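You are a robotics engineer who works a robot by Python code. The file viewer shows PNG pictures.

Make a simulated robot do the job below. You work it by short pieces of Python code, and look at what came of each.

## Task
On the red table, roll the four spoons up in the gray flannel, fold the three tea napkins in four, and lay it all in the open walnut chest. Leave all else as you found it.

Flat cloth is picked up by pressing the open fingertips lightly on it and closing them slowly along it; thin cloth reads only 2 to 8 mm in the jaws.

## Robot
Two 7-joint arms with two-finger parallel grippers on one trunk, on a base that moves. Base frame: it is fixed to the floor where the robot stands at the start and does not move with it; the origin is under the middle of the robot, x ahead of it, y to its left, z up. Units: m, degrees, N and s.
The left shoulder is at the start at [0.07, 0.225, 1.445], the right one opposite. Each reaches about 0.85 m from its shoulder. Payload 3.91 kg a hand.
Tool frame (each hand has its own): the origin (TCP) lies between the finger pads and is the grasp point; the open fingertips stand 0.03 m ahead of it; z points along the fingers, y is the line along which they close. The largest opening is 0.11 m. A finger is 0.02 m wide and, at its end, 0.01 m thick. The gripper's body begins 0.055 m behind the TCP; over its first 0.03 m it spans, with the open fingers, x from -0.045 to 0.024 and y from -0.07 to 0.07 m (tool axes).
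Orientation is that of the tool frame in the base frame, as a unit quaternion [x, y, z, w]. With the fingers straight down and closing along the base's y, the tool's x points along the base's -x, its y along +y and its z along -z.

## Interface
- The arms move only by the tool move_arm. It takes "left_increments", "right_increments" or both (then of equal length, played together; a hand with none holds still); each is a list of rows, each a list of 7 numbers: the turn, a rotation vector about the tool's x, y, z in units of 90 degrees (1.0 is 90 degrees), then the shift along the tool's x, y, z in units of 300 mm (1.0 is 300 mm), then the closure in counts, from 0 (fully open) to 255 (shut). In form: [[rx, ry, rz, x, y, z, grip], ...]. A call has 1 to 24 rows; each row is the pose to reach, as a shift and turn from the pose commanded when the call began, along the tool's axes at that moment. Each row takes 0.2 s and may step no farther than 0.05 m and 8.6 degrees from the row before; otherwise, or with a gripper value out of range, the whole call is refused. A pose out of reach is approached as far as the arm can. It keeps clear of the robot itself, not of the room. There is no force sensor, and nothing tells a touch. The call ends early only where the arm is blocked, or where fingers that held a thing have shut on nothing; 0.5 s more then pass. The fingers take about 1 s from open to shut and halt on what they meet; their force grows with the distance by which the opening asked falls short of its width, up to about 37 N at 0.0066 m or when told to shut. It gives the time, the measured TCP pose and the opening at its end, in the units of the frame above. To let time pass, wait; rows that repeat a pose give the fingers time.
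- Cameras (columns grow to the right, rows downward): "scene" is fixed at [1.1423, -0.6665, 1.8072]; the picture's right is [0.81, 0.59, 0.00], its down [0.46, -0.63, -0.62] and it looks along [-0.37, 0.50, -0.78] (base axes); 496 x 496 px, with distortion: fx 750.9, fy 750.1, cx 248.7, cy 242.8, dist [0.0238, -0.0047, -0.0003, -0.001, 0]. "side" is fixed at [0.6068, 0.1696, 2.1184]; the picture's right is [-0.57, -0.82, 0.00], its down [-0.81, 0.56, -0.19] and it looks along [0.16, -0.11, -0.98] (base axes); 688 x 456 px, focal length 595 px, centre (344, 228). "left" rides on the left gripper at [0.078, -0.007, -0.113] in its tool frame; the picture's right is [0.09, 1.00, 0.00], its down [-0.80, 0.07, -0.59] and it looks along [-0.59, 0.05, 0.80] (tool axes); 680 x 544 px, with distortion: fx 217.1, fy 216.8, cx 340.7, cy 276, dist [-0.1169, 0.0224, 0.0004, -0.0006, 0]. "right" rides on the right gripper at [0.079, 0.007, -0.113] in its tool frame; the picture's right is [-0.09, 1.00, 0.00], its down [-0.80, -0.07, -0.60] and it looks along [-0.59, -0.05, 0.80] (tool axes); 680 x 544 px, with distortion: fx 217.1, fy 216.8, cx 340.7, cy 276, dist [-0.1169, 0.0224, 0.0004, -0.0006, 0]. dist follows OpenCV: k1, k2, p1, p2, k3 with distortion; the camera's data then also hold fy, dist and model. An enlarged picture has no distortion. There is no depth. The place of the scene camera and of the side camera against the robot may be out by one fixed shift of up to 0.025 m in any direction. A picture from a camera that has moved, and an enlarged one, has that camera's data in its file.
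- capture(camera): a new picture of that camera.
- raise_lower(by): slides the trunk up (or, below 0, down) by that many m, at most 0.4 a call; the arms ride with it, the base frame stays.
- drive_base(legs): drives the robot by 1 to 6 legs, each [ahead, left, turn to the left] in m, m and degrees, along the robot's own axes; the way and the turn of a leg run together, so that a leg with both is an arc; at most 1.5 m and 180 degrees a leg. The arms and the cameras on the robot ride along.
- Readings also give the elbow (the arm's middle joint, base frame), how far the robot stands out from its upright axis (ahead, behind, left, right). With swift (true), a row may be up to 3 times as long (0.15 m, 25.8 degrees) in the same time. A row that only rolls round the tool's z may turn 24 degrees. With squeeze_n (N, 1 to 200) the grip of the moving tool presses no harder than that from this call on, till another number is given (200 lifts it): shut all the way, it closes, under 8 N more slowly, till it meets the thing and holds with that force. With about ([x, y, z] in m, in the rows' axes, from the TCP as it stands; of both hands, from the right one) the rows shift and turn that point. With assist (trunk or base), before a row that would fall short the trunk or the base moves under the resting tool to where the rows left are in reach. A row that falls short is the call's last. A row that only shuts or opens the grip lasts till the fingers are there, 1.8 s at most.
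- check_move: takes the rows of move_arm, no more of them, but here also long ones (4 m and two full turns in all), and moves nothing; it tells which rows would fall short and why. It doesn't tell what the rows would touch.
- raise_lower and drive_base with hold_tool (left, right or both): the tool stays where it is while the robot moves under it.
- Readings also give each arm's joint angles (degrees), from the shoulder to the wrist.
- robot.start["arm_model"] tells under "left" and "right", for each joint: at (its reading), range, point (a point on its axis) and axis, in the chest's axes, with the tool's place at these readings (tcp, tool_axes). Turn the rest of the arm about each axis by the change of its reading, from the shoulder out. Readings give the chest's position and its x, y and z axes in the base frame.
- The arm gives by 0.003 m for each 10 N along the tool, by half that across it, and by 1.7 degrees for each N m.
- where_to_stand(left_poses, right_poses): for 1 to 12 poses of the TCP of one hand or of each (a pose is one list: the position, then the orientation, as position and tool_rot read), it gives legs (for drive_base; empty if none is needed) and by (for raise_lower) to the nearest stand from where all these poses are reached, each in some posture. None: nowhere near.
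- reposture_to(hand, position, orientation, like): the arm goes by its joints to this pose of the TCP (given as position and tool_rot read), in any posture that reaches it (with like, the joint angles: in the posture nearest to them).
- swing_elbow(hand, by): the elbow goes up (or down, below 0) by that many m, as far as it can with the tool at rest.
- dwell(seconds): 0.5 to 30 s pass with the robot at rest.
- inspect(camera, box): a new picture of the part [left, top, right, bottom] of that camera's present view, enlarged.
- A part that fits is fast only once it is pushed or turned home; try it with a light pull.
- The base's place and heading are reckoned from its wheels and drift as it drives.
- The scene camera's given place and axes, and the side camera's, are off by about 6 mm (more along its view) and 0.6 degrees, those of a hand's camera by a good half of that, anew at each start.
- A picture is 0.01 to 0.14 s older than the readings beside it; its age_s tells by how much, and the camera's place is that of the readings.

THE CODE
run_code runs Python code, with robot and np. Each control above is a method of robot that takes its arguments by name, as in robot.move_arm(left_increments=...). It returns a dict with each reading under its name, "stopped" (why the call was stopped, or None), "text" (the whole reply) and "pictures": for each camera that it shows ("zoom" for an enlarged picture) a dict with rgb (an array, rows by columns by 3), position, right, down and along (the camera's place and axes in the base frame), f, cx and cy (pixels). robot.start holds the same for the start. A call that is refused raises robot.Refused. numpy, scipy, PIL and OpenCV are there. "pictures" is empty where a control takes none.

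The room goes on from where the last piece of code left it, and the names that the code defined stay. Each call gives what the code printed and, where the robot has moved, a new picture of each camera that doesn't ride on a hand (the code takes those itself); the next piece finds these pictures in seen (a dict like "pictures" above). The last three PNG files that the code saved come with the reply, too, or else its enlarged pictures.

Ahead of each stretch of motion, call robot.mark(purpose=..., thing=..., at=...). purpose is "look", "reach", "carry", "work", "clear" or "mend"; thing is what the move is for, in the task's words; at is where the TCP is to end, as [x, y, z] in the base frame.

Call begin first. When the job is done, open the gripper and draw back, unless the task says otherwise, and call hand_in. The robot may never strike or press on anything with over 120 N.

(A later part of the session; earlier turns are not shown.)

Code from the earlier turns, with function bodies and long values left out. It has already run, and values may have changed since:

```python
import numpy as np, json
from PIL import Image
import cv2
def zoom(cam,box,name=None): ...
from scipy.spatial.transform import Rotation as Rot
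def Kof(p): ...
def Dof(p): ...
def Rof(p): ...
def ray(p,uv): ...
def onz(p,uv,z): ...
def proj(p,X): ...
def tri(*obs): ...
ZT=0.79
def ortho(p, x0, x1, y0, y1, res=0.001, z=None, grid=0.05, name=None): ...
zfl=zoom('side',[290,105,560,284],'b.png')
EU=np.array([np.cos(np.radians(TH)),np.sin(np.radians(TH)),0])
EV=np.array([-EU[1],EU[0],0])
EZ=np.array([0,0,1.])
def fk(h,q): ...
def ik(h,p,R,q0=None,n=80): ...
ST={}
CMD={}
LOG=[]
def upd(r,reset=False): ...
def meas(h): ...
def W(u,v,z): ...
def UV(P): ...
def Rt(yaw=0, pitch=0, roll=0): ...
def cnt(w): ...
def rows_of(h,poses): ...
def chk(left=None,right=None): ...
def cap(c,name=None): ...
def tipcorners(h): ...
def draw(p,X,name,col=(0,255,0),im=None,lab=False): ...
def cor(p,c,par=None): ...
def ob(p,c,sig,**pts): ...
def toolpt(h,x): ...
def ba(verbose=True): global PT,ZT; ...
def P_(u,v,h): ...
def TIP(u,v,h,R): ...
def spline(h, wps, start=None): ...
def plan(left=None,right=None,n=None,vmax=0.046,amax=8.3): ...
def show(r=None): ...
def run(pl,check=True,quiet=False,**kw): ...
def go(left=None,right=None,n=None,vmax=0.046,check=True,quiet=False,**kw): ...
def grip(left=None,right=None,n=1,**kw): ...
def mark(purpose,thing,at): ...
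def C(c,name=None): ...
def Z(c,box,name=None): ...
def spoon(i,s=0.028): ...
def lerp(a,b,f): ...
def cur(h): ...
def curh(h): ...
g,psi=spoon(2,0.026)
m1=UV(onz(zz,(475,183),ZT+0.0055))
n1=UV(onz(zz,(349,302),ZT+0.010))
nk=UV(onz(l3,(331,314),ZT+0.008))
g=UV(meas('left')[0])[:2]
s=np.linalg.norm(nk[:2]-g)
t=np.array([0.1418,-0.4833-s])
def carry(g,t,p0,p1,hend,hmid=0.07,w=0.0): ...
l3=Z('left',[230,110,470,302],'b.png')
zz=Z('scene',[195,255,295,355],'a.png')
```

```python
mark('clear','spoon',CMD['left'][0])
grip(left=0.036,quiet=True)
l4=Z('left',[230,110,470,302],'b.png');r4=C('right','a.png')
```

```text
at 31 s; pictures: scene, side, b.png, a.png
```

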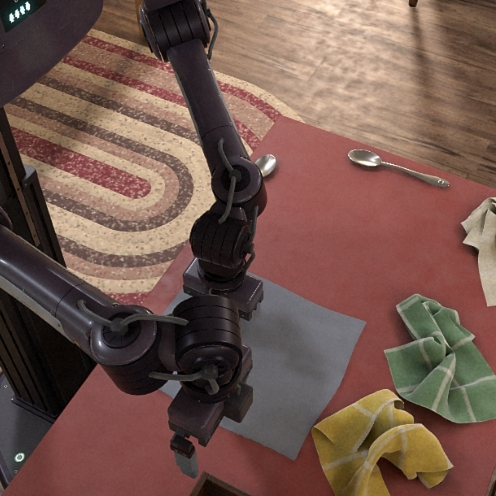

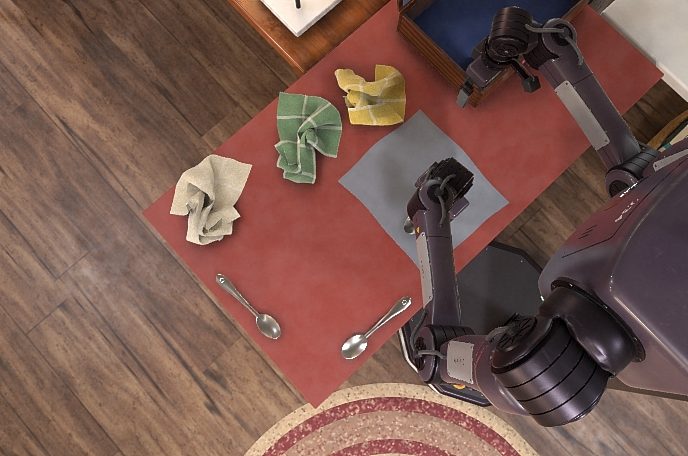

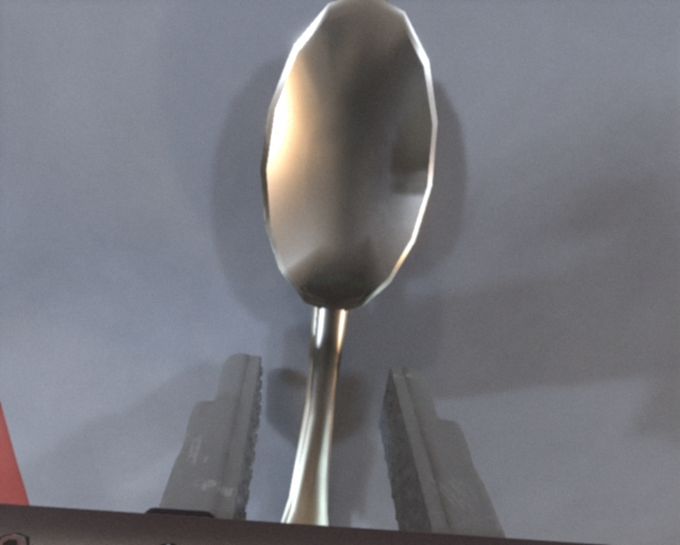

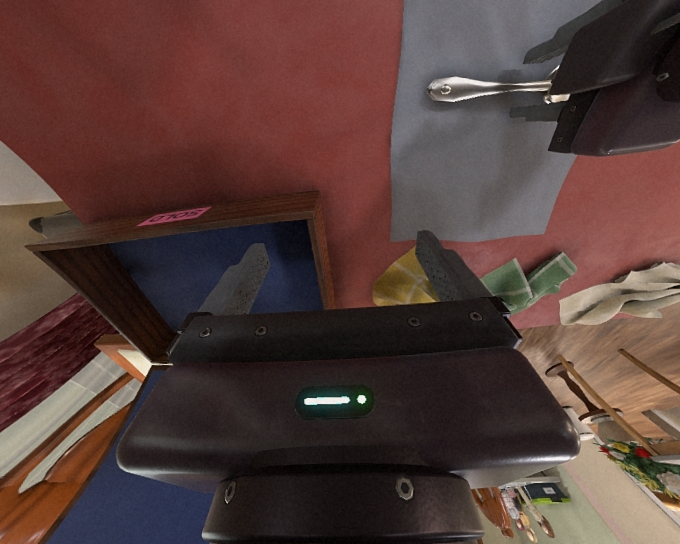

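```python
def reach_spoon(i,p0,hs):
    g,psi=spoon(i,0.026);t=cur('left');print(g,psi)
    mark('reach','spoon',P_(*g,0.001))
    go(left=[(0.18,P_(*lerp(t,g,0.02),hs+0.035),Rt(lerp(p0,psi,0.04)),0.036),(0.5,P_(*lerp(t,g,0.52),0.08),Rt(lerp(p0,psi,0.5)),0.04),(0.82,P_(*lerp(t,g,0.99),0.035),Rt(lerp(p0,psi,0.96)),0.045),(1,P_(*g,0.001),Rt(psi),0.045)],n=12)
    return g,psi
g,psi=reach_spoon(1,-90,0.0135)
l3=Z('left',[230,110,470,302],'b.png');r4=Z('right',[400,10,640,202],'a.png');zz=Z('side',[380,160,495,246],'c.png')
```

```text
[ 0.2538 -0.05  ] 4.495481732656875
rows 21 t 35.9
  left uv [ 0.2523 -0.0512] tip h 0.0009 err [-1.2 -1.4 -0.1] w 0.044 q [13.7, 17.7, 24.6, 49.0, -26.2, -66.7, 0.6]
  right uv [ 0.2501 -0.7217] tip h 0.1599 err [-0.3  0.3 -0.3] w 0.11 q [1.9, -8.0, 10.6, 97.9, -44.7, -101.5, 33.8]
at 36 s; pictures: scene, side, b.png, a.png, c.png
```

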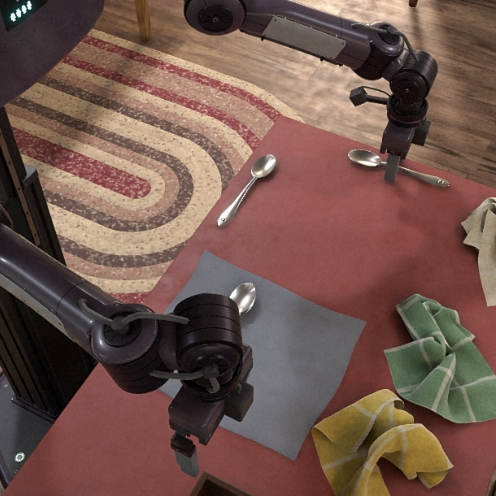

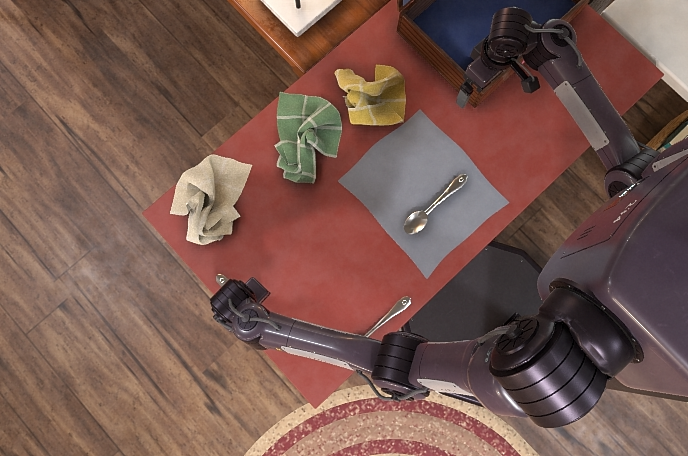

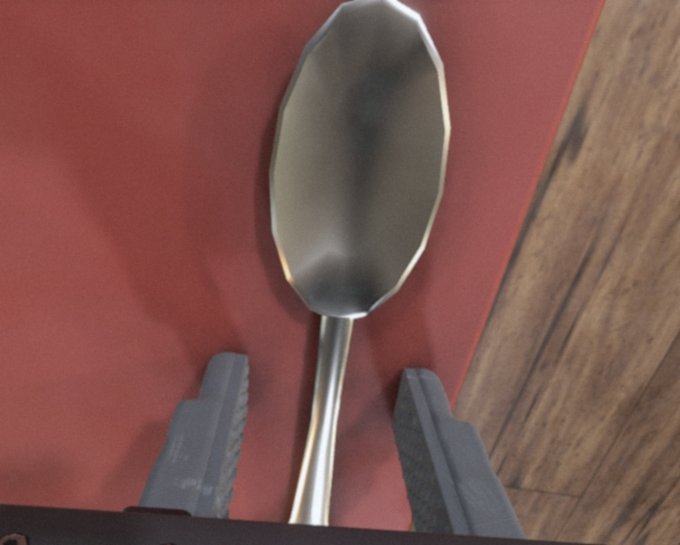

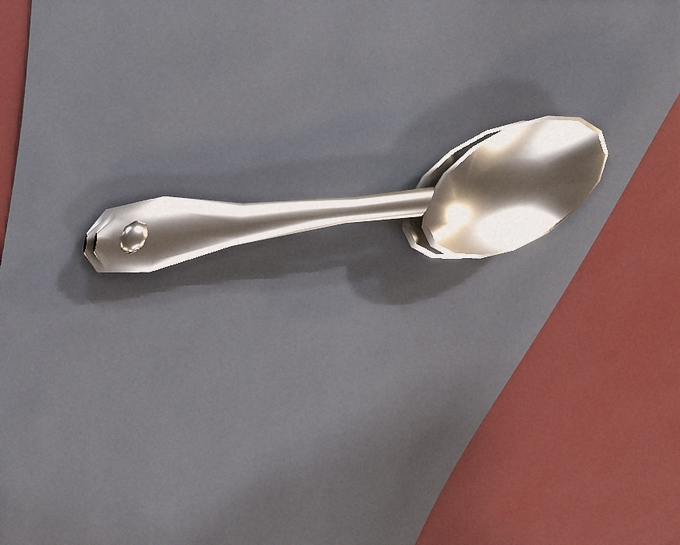

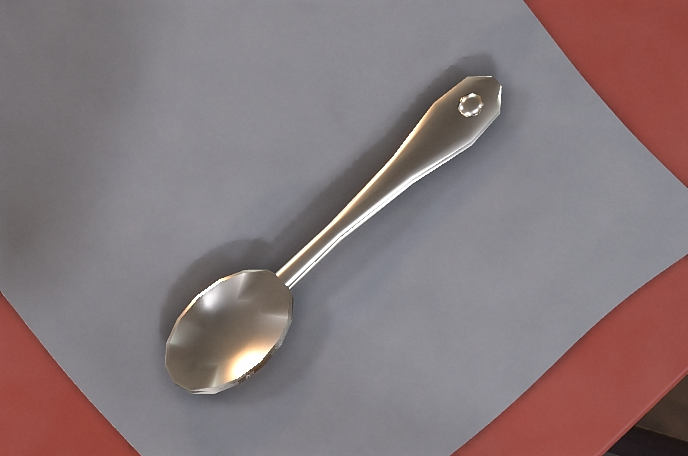

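```python
for nm,a,b in[('med',(134,236),(470,105)),('neck',(430,201),(284,279)),('tip',(605,140),(178,384)),('end',(96,238),(498,82))]:
    X,e=tri((r4,a),(zz,b));print(nm,UV(X),X[2]-ZT,e)
z5=Z('scene',[205,262,288,345],'a.png')
grip(left=0.0)
l3=Z('left',[230,110,470,302],'b.png')
```

```text
med [ 0.1424 -0.5968  0.8128] 0.012856346843586275 [0.0009, 0.0009]
neck [ 0.1422 -0.4822  0.8181] 0.018156346843586357 [0.0002, 0.0002]
tip [ 0.1352 -0.4193  0.8137] 0.013756346843586287 [0.0055, 0.0055]
end [ 0.1416 -0.6129  0.8131] 0.013156346843586353 [0.0008, 0.0008]
rows 1 t 38.9
  left uv [ 0.2533 -0.0505] tip h 0.0016 err [-0.3 -0.5  0.6] w 0.016 q [13.9, 17.9, 24.2, 48.8, -26.0, -67.0, 0.7]
  right uv [ 0.2503 -0.7215] tip h 0.1598 err [-0.1  0.5 -0.4] w 0.11 q [1.9, -8.0, 10.6, 97.9, -44.7, -101.5, 33.8]
at 39 s; pictures: scene, side, a.png, b.png
```

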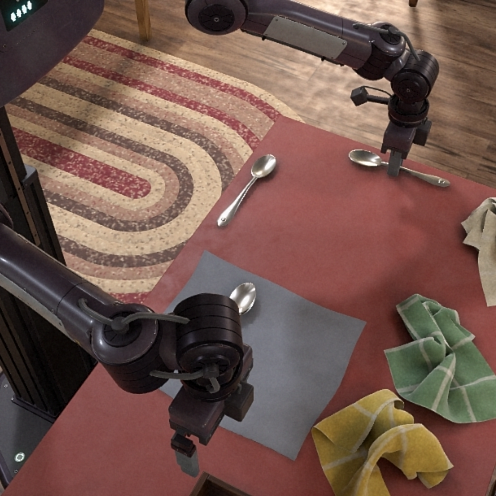

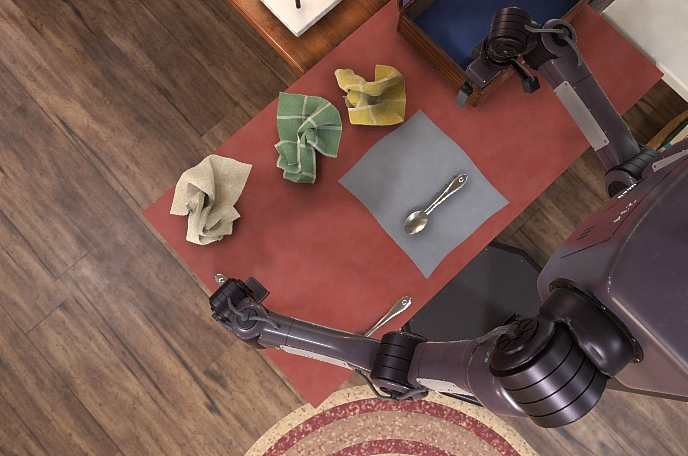

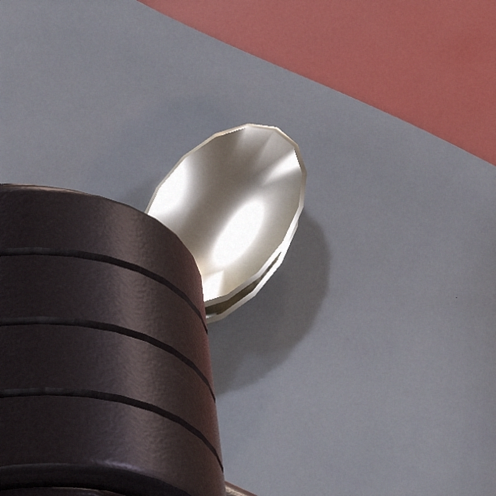

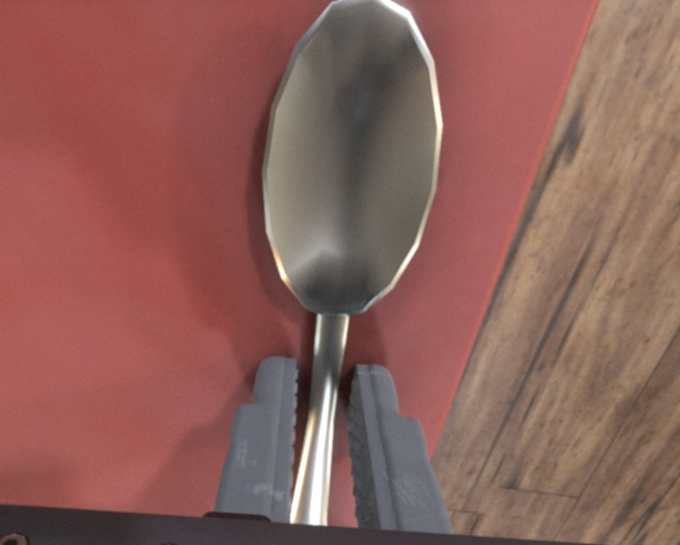

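```python
nk=UV(onz(l3,(332,314),ZT+0.008));g=UV(meas('left')[0])[:2];s=np.linalg.norm(nk[:2]-g);print('s',s)
t=np.array([0.1422,-0.4833-s])
mark('carry','spoon',P_(*t,0.02))
ok=carry(g,t,psi,-90,0.020,0.08)
if ok and abs(ST['left_gripper_width']-0.016)<0.003:
    l3=Z('left',[230,110,470,302],'b.png')
    mark('clear','spoon',CMD['left'][0]);grip(left=0.036,quiet=True)
    g,psi=reach_spoon(4,-90,0.02)
    l3=Z('left',[230,110,470,302],'b.png');r4=Z('right',[400,10,640,202],'a.png');zz=Z('side',[380,160,495,246],'c.png')
```

```text
s 0.02537540080773971
rows 23 t 44.3
  left uv [ 0.1415 -0.5093] tip h 0.0206 err [-0.6 -0.8  0.6] w 0.016 q [6.1, 9.8, -44.4, 79.2, -40.5, -72.6, -6.4]
  right uv [ 0.2501 -0.7229] tip h 0.1596 err [-0.1 -0.9 -0.6] w 0.11 q [2.0, -7.9, 10.5, 97.8, -44.7, -101.5, 33.8]
[ 0.0334 -0.2204] -91.64989136233017
rows 14 t 49.3
  left uv [ 0.0332 -0.2212] tip h 0.0009 err [-0.  -0.9 -0.1] w 0.046 q [-30.4, 38.1, -11.0, 98.4, -40.6, -49.3, -27.1]
  right uv [ 0.2501 -0.7217] tip h 0.1599 err [-0.3  0.3 -0.3] w 0.11 q [2.1, -7.9, 10.5, 97.6, -44.6, -101.5, 33.8]
at 49 s; pictures: scene, side, b.png, a.png, c.png
```

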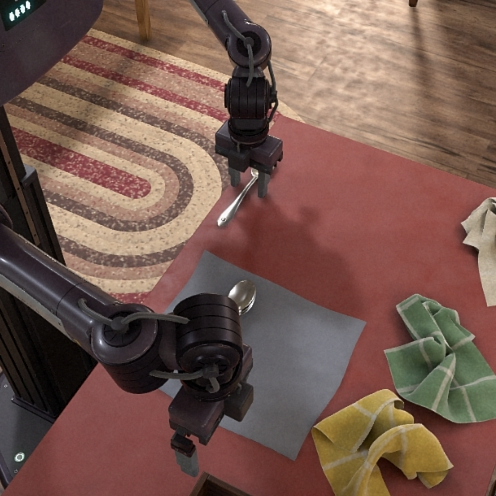

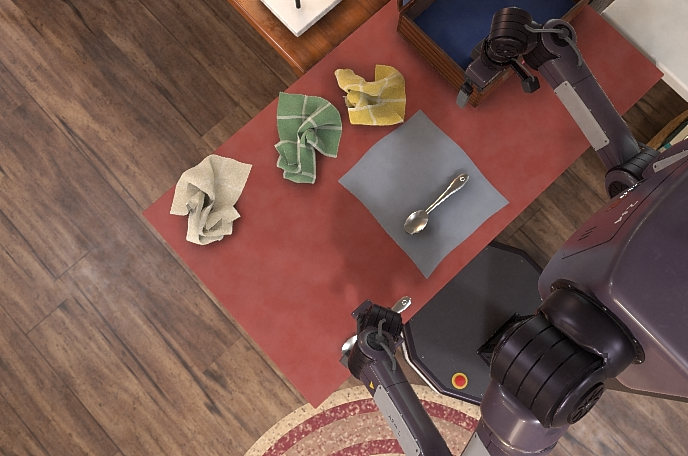

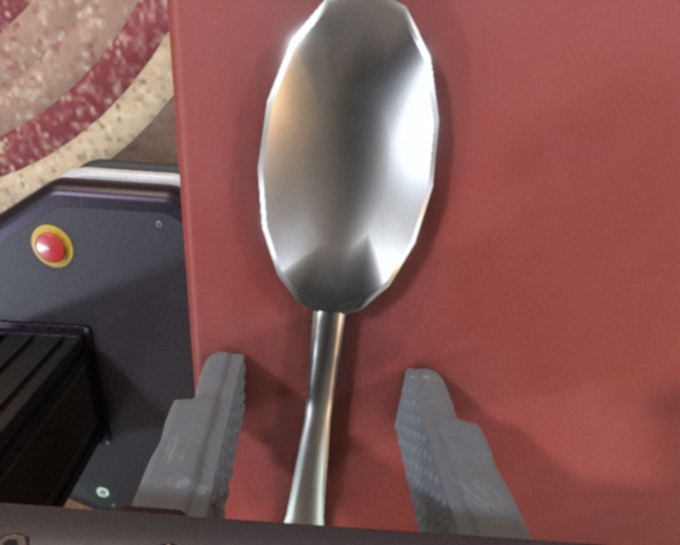

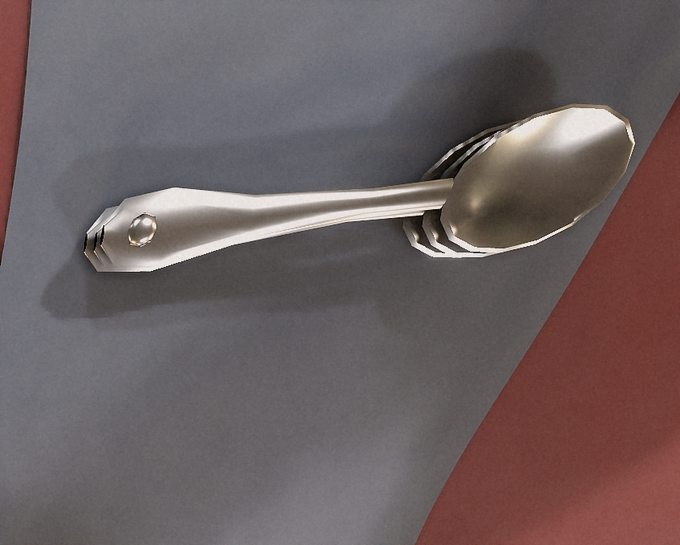

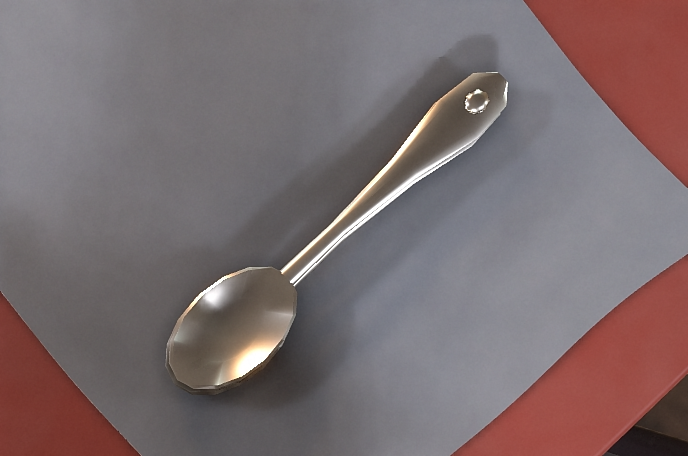

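```python
for nm,a,b in[('med',(142,229),(477,101)),('neck',(448,192),(289,277))]:
    X,e=tri((r4,a),(zz,b));print(nm,UV(X),X[2]-ZT,e)
grip(left=0.0)
g=cur('left');t=np.array([0.1424,-0.4833-0.0256])
mark('carry','spoon',P_(*t,0.028))
ok=carry(g,t,psi,-90,0.028,0.07)
if ok and abs(ST['left_gripper_width']-0.016)<0.003:
    mark('clear','spoon',CMD['left'][0]);grip(left=0.036,quiet=True)
l3=Z('left',[230,110,470,302],'b.png');r4=Z('right',[400,10,640,202],'a.png')
```

```text
med [ 0.1413 -0.5973  0.8212] 0.02125634684358635 [0.0007, 0.0007]
neck [ 0.1409 -0.4826  0.8255] 0.02555634684358632 [0.0002, 0.0002]
rows 1 t 51.5
  left uv [ 0.0328 -0.2213] tip h 0.0018 err [-0.4 -1.   0.8] w 0.016 q [-30.5, 38.2, -10.8, 98.5, -40.9, -49.2, -26.9]
  right uv [ 0.2499 -0.7218] tip h 0.1598 err [-0.4  0.2 -0.4] w 0.11 q [2.1, -7.9, 10.5, 97.5, -44.6, -101.5, 33.8]
rows 15 t 55.1
  left uv [ 0.1418 -0.5101] tip h 0.0287 err [-0.4 -1.3  0.7] w 0.016 q [5.0, 9.4, -42.6, 80.9, -41.2, -74.2, -7.4]
  right uv [ 0.25   -0.7229] tip h 0.1598 err [-0.2 -0.9 -0.4] w 0.11 q [2.0, -7.9, 10.5, 97.8, -44.7, -101.5, 33.8]
at 56 s; pictures: scene, side, b.png, a.png
```

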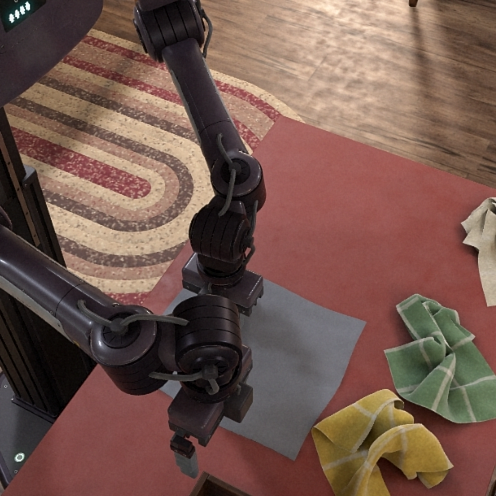

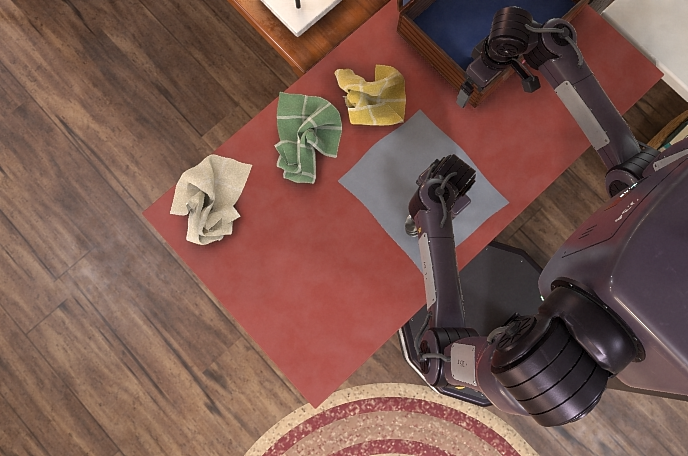

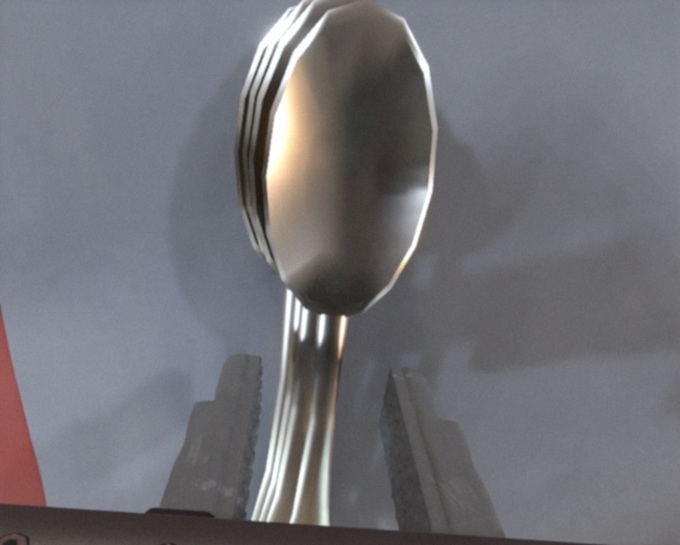

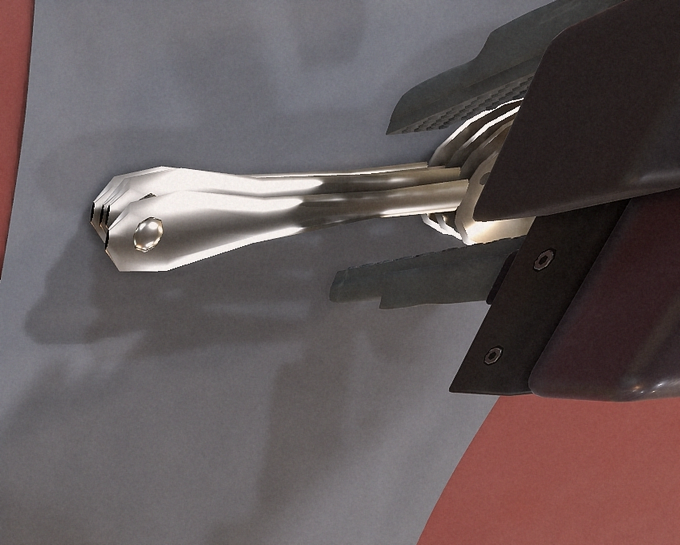

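```python
print('top neck',UV(onz(l3,(331,314),ZT+0.034)),'lower neck',UV(onz(l3,(298,298),ZT+0.025)))
print('top med',UV(onz(r4,(148,233),ZT+0.029)))
zz=Z('side',[330,100,530,290],'a.png');l5=C('left','b.png')
print(LOG[-2])
```

```text
top neck [ 0.1431 -0.4835  0.8339] lower neck [ 0.1342 -0.4831  0.8249]
top med [ 0.1428 -0.5993  0.8289]
time_s: 55.1
left_position: [0.7358, -0.1869, 0.8586]
left_tool_rot: [0.654, 0.756, -0.002, 0.002]
left_gripper_width: 0.016
left_joint angles: [5.0, 9.4, -42.6, 80.9, -41.2, -74.2, -7.4]
left_elbow: [0.478, 0.0261, 1.146]
right_position: [0.8739, -0.3816, 0.9897]
right_tool_rot: [-0.072, 0.997, 0.001, -0.001]
right_gripper_width: 0.11
right_joint angles: [2.0, -7.9, 10.5, 97.8, -44.7, -101.5, 33.8]
right_elbow: [0.532, -0.418, 1.145]
left joints allow a turn about the tool's z of: [260.0, -170.0]
trunk travel left (down, up): [-0.937, 0.003]
robot x, y, heading: [0.4094, -0.2498, 8.2]
stands out: [0.5, 0.26, 0.34, 0.3]
chest position: [0.41, -0.2473, 1.4417]
chest axes: [[0.9895, 0.1446, -0.0027], [-0.1446, 0.9895, 0.0003], [0.0028, 0.0001, 1.0]]
at 56 s; pictures: a.png, b.png
```

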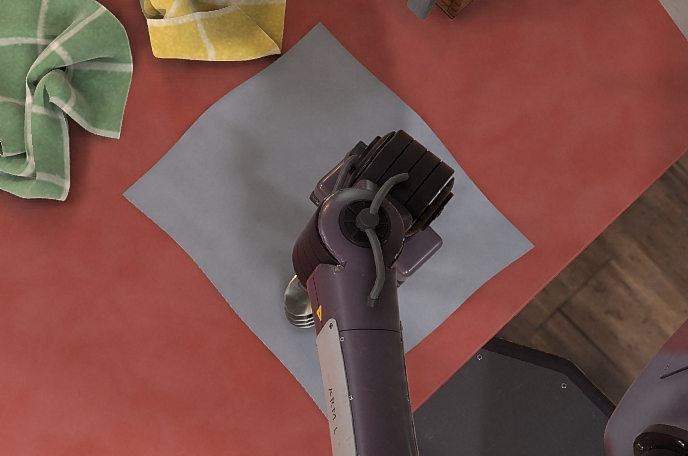

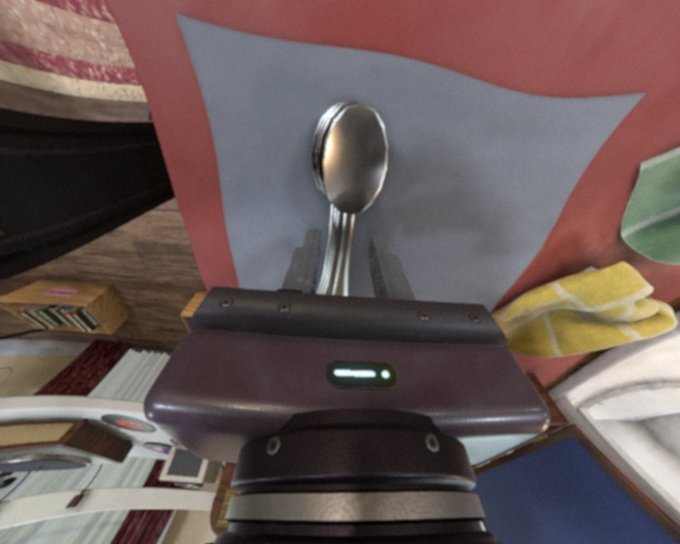

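```python
t=np.array([0.1345,-0.515])
mark('mend','spoons',P_(*t,0.005))
go(left=[(0.45,P_(0.138,-0.512,0.027),Rt(-90),0.046),(1,P_(*t,0.005),Rt(-90),0.046)],n=5,quiet=True)
grip(left=0.016,n=5,squeeze_n=10)
l3=Z('left',[230,110,470,302],'b.png');r4=Z('right',[400,10,640,202],'a.png')
```

```text
rows 5 t 60.2
  left uv [ 0.1341 -0.5157] tip h 0.0054 err [-0.3 -0.8  0.4] w 0.0168 q [7.1, 9.7, -48.0, 76.4, -36.6, -70.5, -7.4]
  right uv [ 0.2501 -0.7229] tip h 0.1597 err [-0.1 -0.9 -0.5] w 0.11 q [2.0, -7.9, 10.5, 97.8, -44.7, -101.5, 33.8]
at 60 s; pictures: scene, side, b.png, a.png
```

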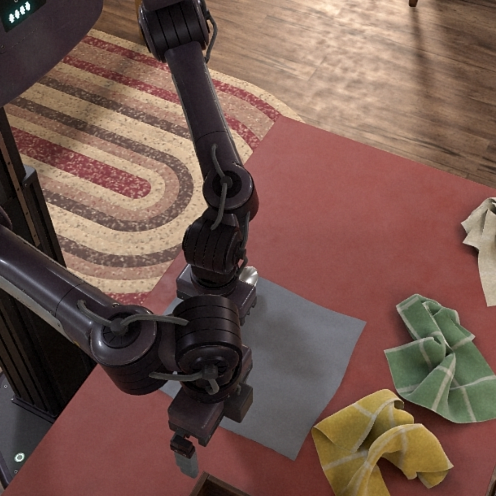

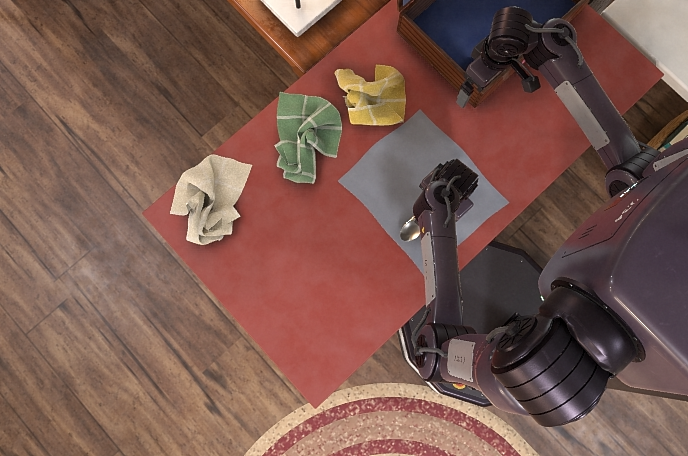

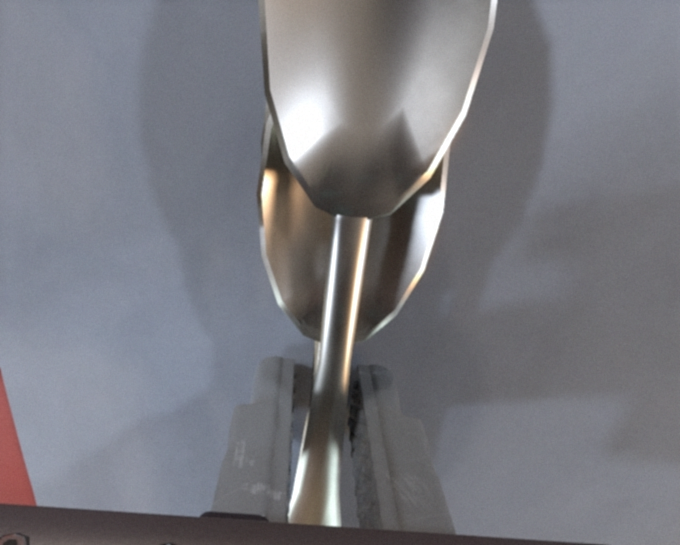

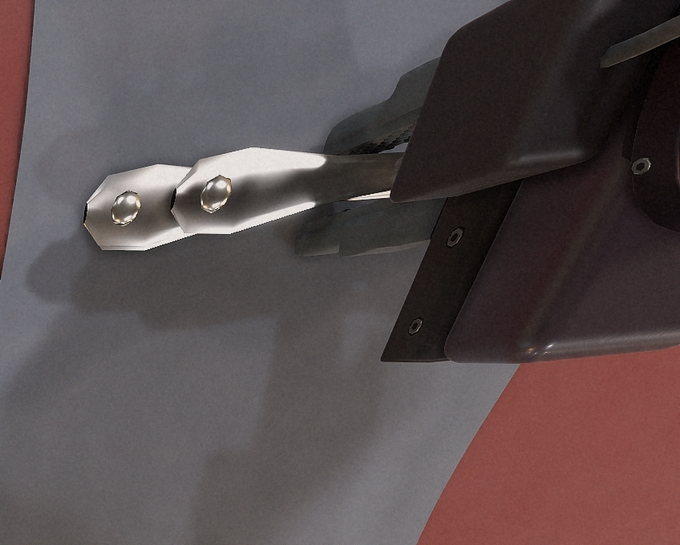

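```python
zz=Z('side',[370,170,485,246],'a.png');z5=Z('scene',[205,245,288,328],'b.png');l5=Z('left',[200,0,500,300],'c.png')
def onv(p,uv,v):
    o,d=ray(p,uv);return UV(o+d*((v-UV(o)[1])/(d@EV)))-[0,0,ZT]
def onu(p,uv,u):
    o,d=ray(p,uv);return UV(o+d*((u-UV(o)[0])/(d@EU)))-[0,0,ZT]
print(onu(r4,(215,193),0.1343),onu(r4,(125,208),0.1343))
for h in(0.01,0.018,0.025,0.033,0.04): print(h,UV(onz(l3,(352,216),ZT+h))[:2],UV(onz(l3,(333,343),ZT+h))[:2],UV(onz(r4,(215,193),ZT+h-0.005))[:2],UV(onz(r4,(125,208),ZT+h-0.005))[:2])
```

```text
[ 0.1343 -0.5789  0.0343] [ 0.1343 -0.6087  0.0257]
0.01 [ 0.1373 -0.4652] [ 0.1363 -0.4975] [ 0.1302 -0.564 ] [ 0.1315 -0.6007]
0.018 [ 0.1366 -0.4637] [ 0.1357 -0.4941] [ 0.1313 -0.5681] [ 0.1326 -0.6038]
0.025 [ 0.1361 -0.4623] [ 0.1352 -0.4912] [ 0.1323 -0.5717] [ 0.1335 -0.6065]
0.033 [ 0.1354 -0.4608] [ 0.1346 -0.4879] [ 0.1334 -0.5758] [ 0.1346 -0.6096]
0.04 [ 0.1348 -0.4594] [ 0.134 -0.485] [ 0.1344 -0.5793] [ 0.1356 -0.6123]
at 60 s; pictures: a.png, b.png, c.png
```

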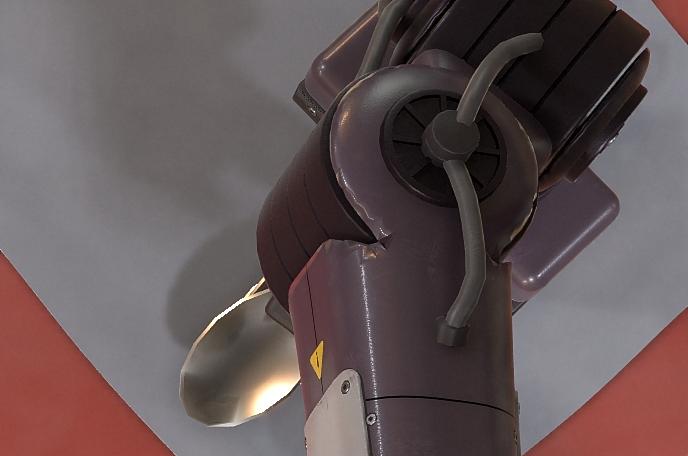

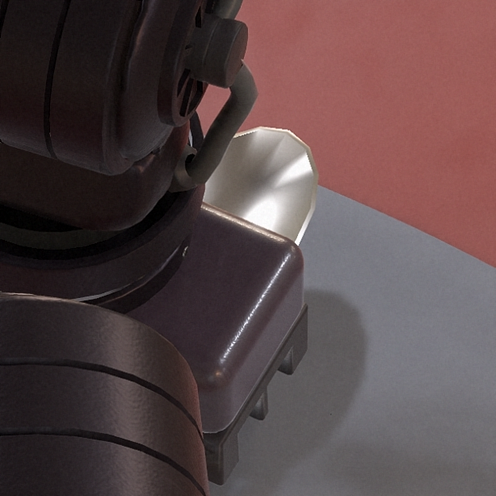

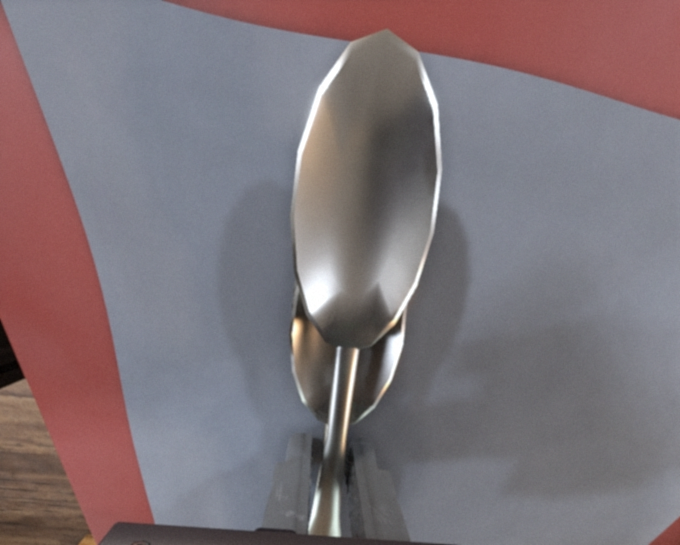

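```python
mark('mend','spoon',P_(0.1345,-0.495,0.028))
grip(left=0.034,n=2,quiet=True)
l3=Z('left',[200,0,500,300],'a.png')
go(left=[(0.6,P_(0.1345,-0.508,0.025),Rt(-90),0.034),(1,P_(0.1345,-0.497,0.029),Rt(-90),0.034)],n=4)
l5=Z('left',[200,0,500,300],'c.png');r4=Z('right',[400,10,640,202],'b.png')
```

```text
rows 4 t 62.6
  left uv [ 0.1337 -0.497 ] tip h 0.0294 err [-0.8 -0.1  0.4] w 0.0338 q [3.2, 11.2, -41.7, 83.5, -42.2, -74.5, -7.0]
  right uv [ 0.25   -0.7226] tip h 0.1597 err [-0.2 -0.6 -0.5] w 0.11 q [2.0, -7.9, 10.5, 97.7, -44.7, -101.5, 33.8]
at 63 s; pictures: scene, side, a.png, c.png, b.png
```

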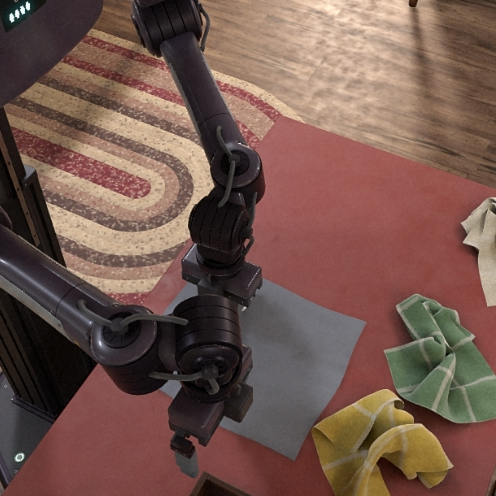

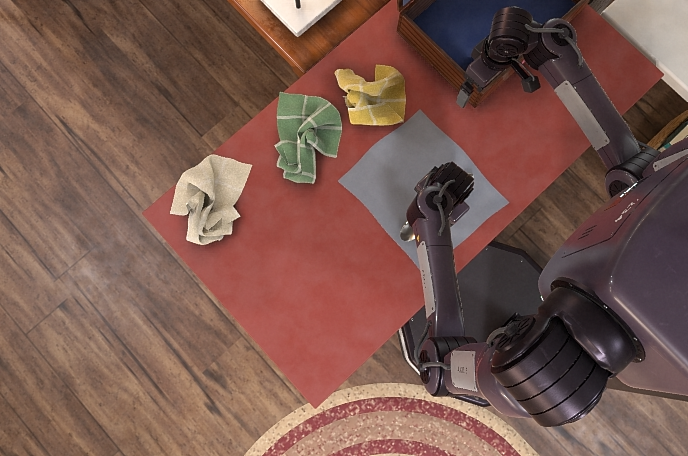

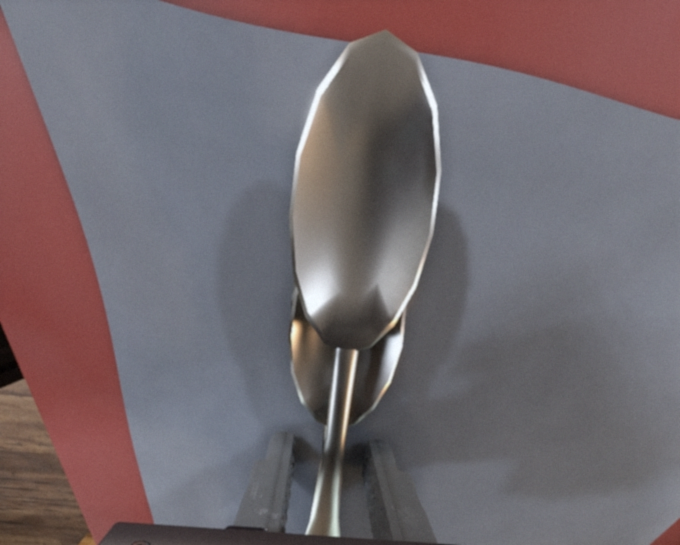

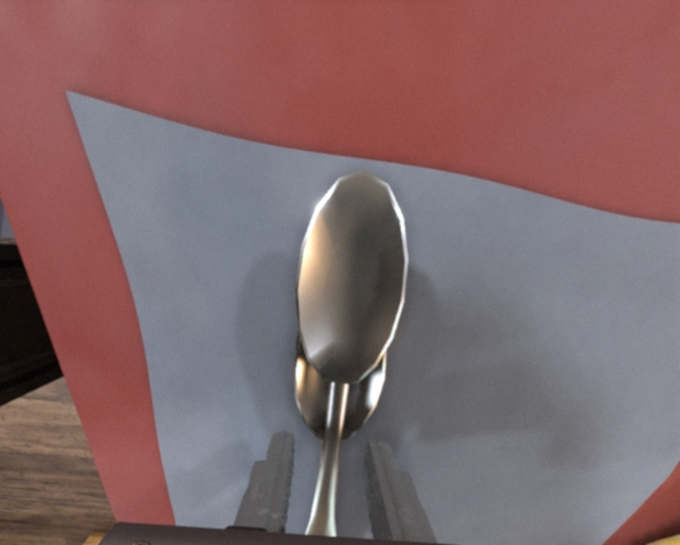

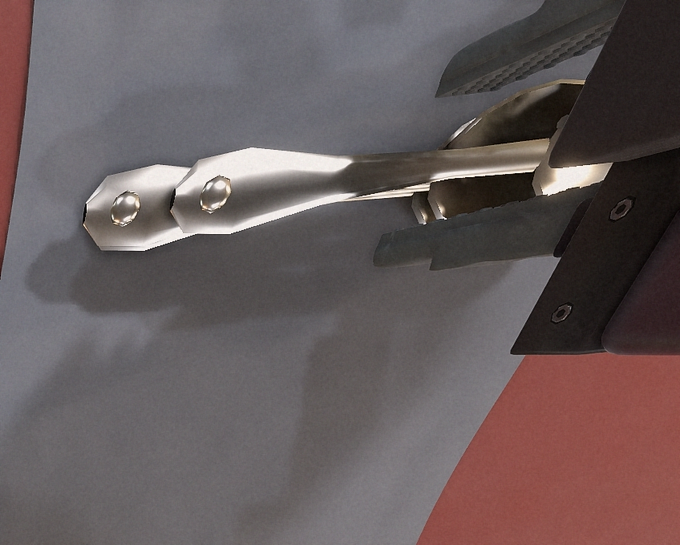

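```python
for nm,o in[('top neck',[(l3,(347,349)),(l5,(340,383)),(r4,(548,152))]),('3rd neck',[(l3,(337,425)),(l5,(333,440)),(r4,(433,192))]),('top tip',[(l3,(388,31)),(l5,(364,172))])]:
    X,e=tri(*o);print(nm,UV(X),X[2]-ZT,e)
print([UV(onz(l5,q,ZT+0.001)) for q in[(66,91),(365,158),(660,221)]])
```

```text
top neck [ 0.1351 -0.4607  0.8346] 0.034656346843586316 [0.0004, 0.0007, 0.001]
3rd neck [ 0.1374 -0.4902  0.826 ] 0.026056346843586264 [0.0016, 0.0012, 0.0028]
top tip [ 0.1358 -0.3969  0.832 ] 0.03205634684358627 [0.0003, 0.0003]
[array([ 0.0334, -0.3815,  0.8009]), array([ 0.1375, -0.3885,  0.8009]), array([ 0.2577, -0.3957,  0.8009])]
at 63 s; pictures: none, as the robot has not moved
```

```python
grip(left=0.0,squeeze_n=20,quiet=True);print(ST['left_gripper_width'])
mark('mend','spoon',P_(0.1345,-0.522,0.0295))
go(left=[(0.3,P_(0.1345,-0.499,0.034),Rt(-90),0),(0.7,P_(0.1345,-0.520,0.034),Rt(-90),0),(1,P_(0.1345,-0.522,0.0295),Rt(-90),0)],n=5)
grip(left=0.036,quiet=True)
l5=Z('left',[200,0,500,300],'c.png');r4=Z('right',[400,10,640,202],'b.png')
```

```text
0.016
rows 5 t 65.5
  left uv [ 0.134  -0.5222] tip h 0.0298 err [-0.5 -0.2  0.3] w 0.016 q [5.1, 8.8, -44.8, 81.0, -39.9, -74.8, -6.3]
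  right uv [ 0.2501 -0.7229] tip h 0.1597 err [-0.1 -0.9 -0.5] w 0.11 q [2.0, -7.9, 10.5, 97.8, -44.7, -101.5, 33.8]
at 67 s; pictures: scene, side, c.png, b.png
```

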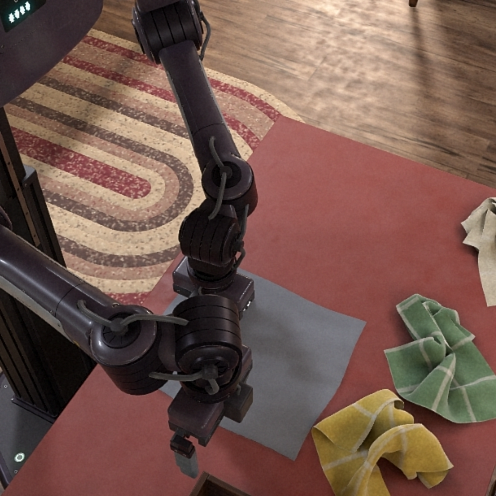

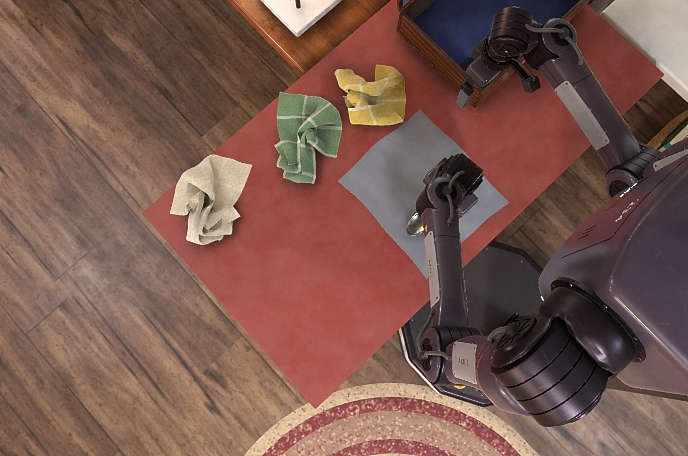

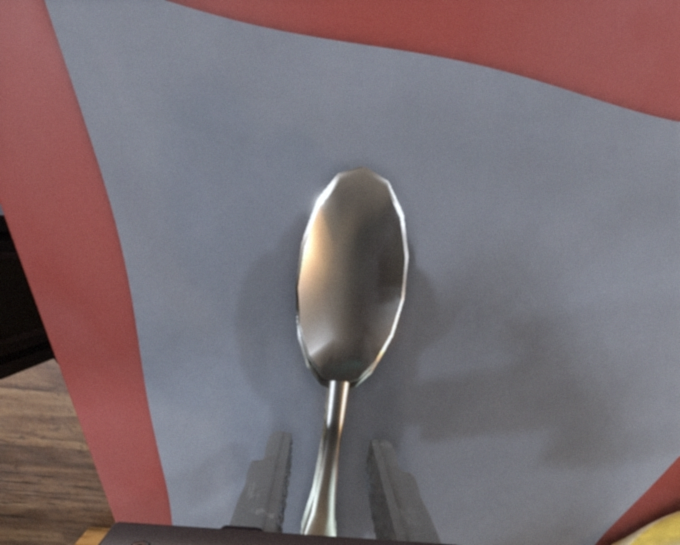

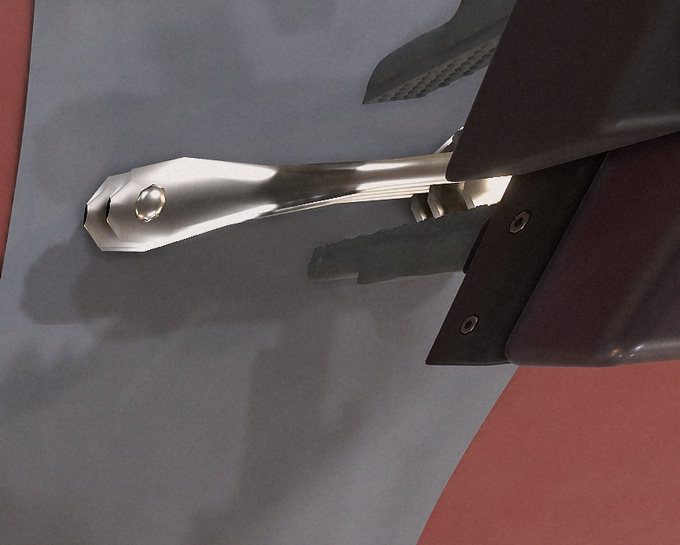

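```python
def omap(p,u0,u1,v0,v1,h=0.001,res=0.0005,grid=0.02,name=None,pts=None):
    q=dict(p);Rz=np.array([EU,EV,EZ]);q['position']=UV(p['position'])
    for k in('right','down','along'): q[k]=Rz@p[k]
    im=ortho(q,u0,u1,v0,v1,res=res,z=ZT+h,grid=grid)
    for a in (pts if pts is not None else []): cv2.circle(im,(int((v1-a[1])/res),int((u1-a[0])/res)),3,(255,0,255),-1)
    if name: Image.fromarray(im).save(name)
    return im
omap(C('left'),0,0.36,-0.68,-0.34,name='a.png');omap(C('right'),0,0.36,-0.68,-0.34,name='b.png');omap(cor(zfl,'side'),0,0.36,-0.68,-0.34,name='c.png');
```

```text
at 67 s; pictures: a.png, b.png, c.png
```

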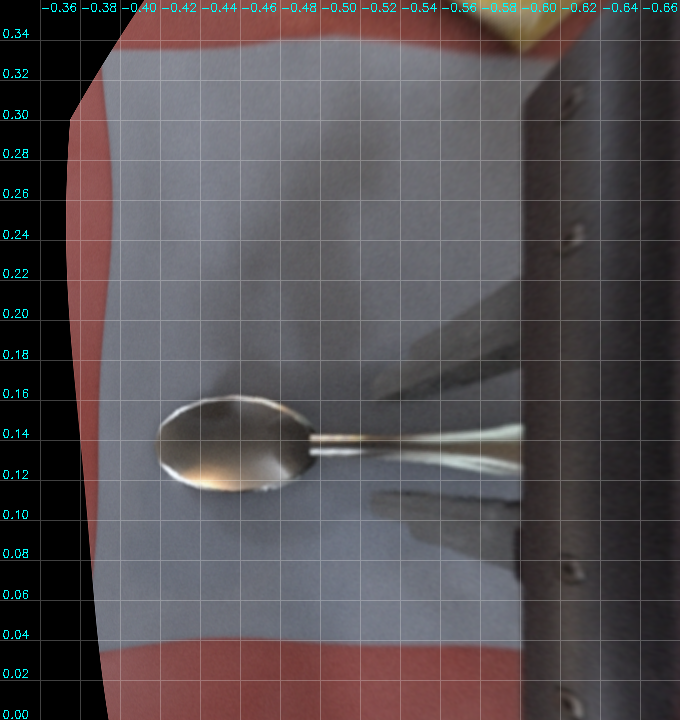

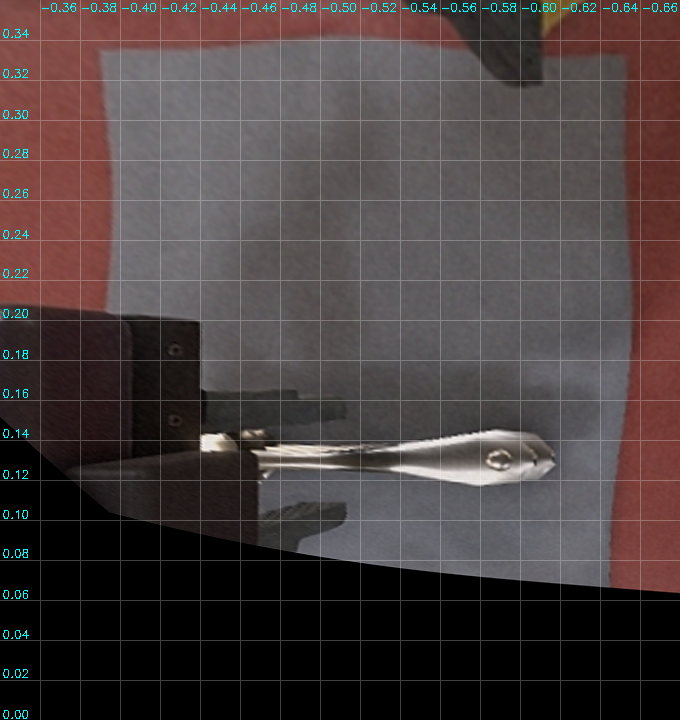

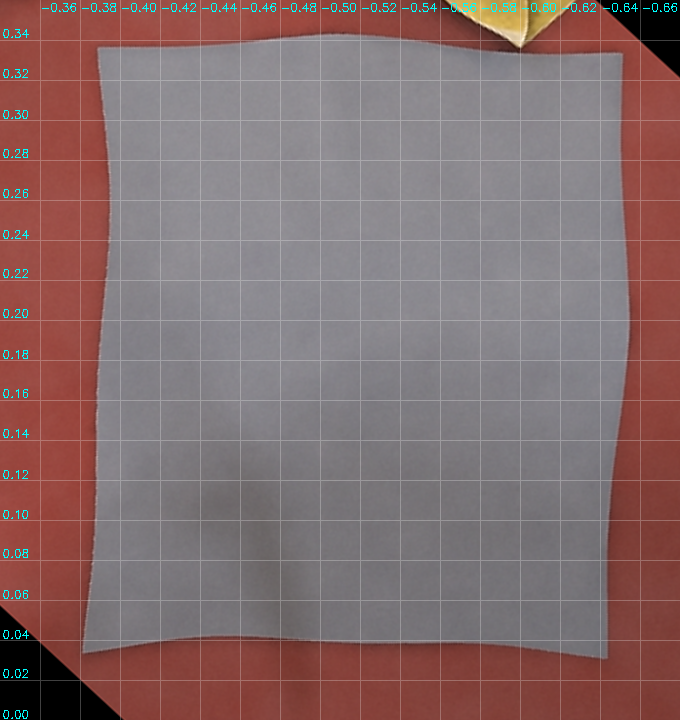

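```python
def Rv(yaw,lean=0,side=0):
    # lean>0: fingertips point away from the robot; side>0: fingertips point left (table axes)
    return Rot.from_rotvec(-EV*np.radians(lean)).as_matrix()@Rot.from_rotvec(EU*np.radians(side)).as_matrix()@Rt(yaw)
gl=np.array([0.0565,-0.395]);gr=np.array([0.053,-0.633])
for lean in(-20,-35,-45):
    print(lean,chk(left=[(P_(*gl,0),Rt(-90),0.03),(TIP(0.13,gl[1],0.04,Rv(-90,lean)),Rv(-90,lean),0)],right=[(P_(*gr,0),Rt(90),0.03),(TIP(0.135,gr[1],0.04,Rv(90,lean)),Rv(90,lean),0)]))
cl,cr=cur('left'),cur('right')
pl=plan(left=[(0.25,P_(*lerp(cl,gl,0.02),0.062),Rt(-90),0.036),(0.5,P_(*lerp(cl,gl,0.6),0.068),Rt(-90),0.032),(0.8,P_(*gl,0.025),Rt(-90),0.032),(1,P_(*gl,0.0),Rt(-90),0.032)],
        right=[(0.45,P_(*lerp(cr,gr,0.65)+[0,-0.02],0.13),Rt(45),0.05),(0.8,P_(*gr,0.03),Rt(86),0.032),(1,P_(*gr,0.0),Rt(90),0.032)],n=12)
mark('reach','flannel',P_(*gl,0))
run(pl,squeeze_n=200)
l5=Z('left',[250,140,450,300],'a.png');r5=Z('right',[240,140,440,300],'b.png')
```

```text
-20 every row is in reach
-35 every row is in reach
-45 right hand would fall short: row 2 (row 2: the arm would meet the robot's body; short by 0.009 m and 4.0 degrees; another posture of the arm reaches the last pose; with assist the robot looks for a place from which the rows are in reach)
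NOT RUN 0 right hand would fall short: row 1, 2, 3, 4, 5, 6, 7, 8, 9, 10, 11, 12, 13, 14, 15, 16, 17, 18 (row 1: the arm would meet the robot's body; short by 0.01 m and 3.0 degrees; another posture of the arm reaches the last pose; with assist the robot looks for a place from which the rows are in reach)
at 67 s; pictures: scene, side, a.png, b.png
```

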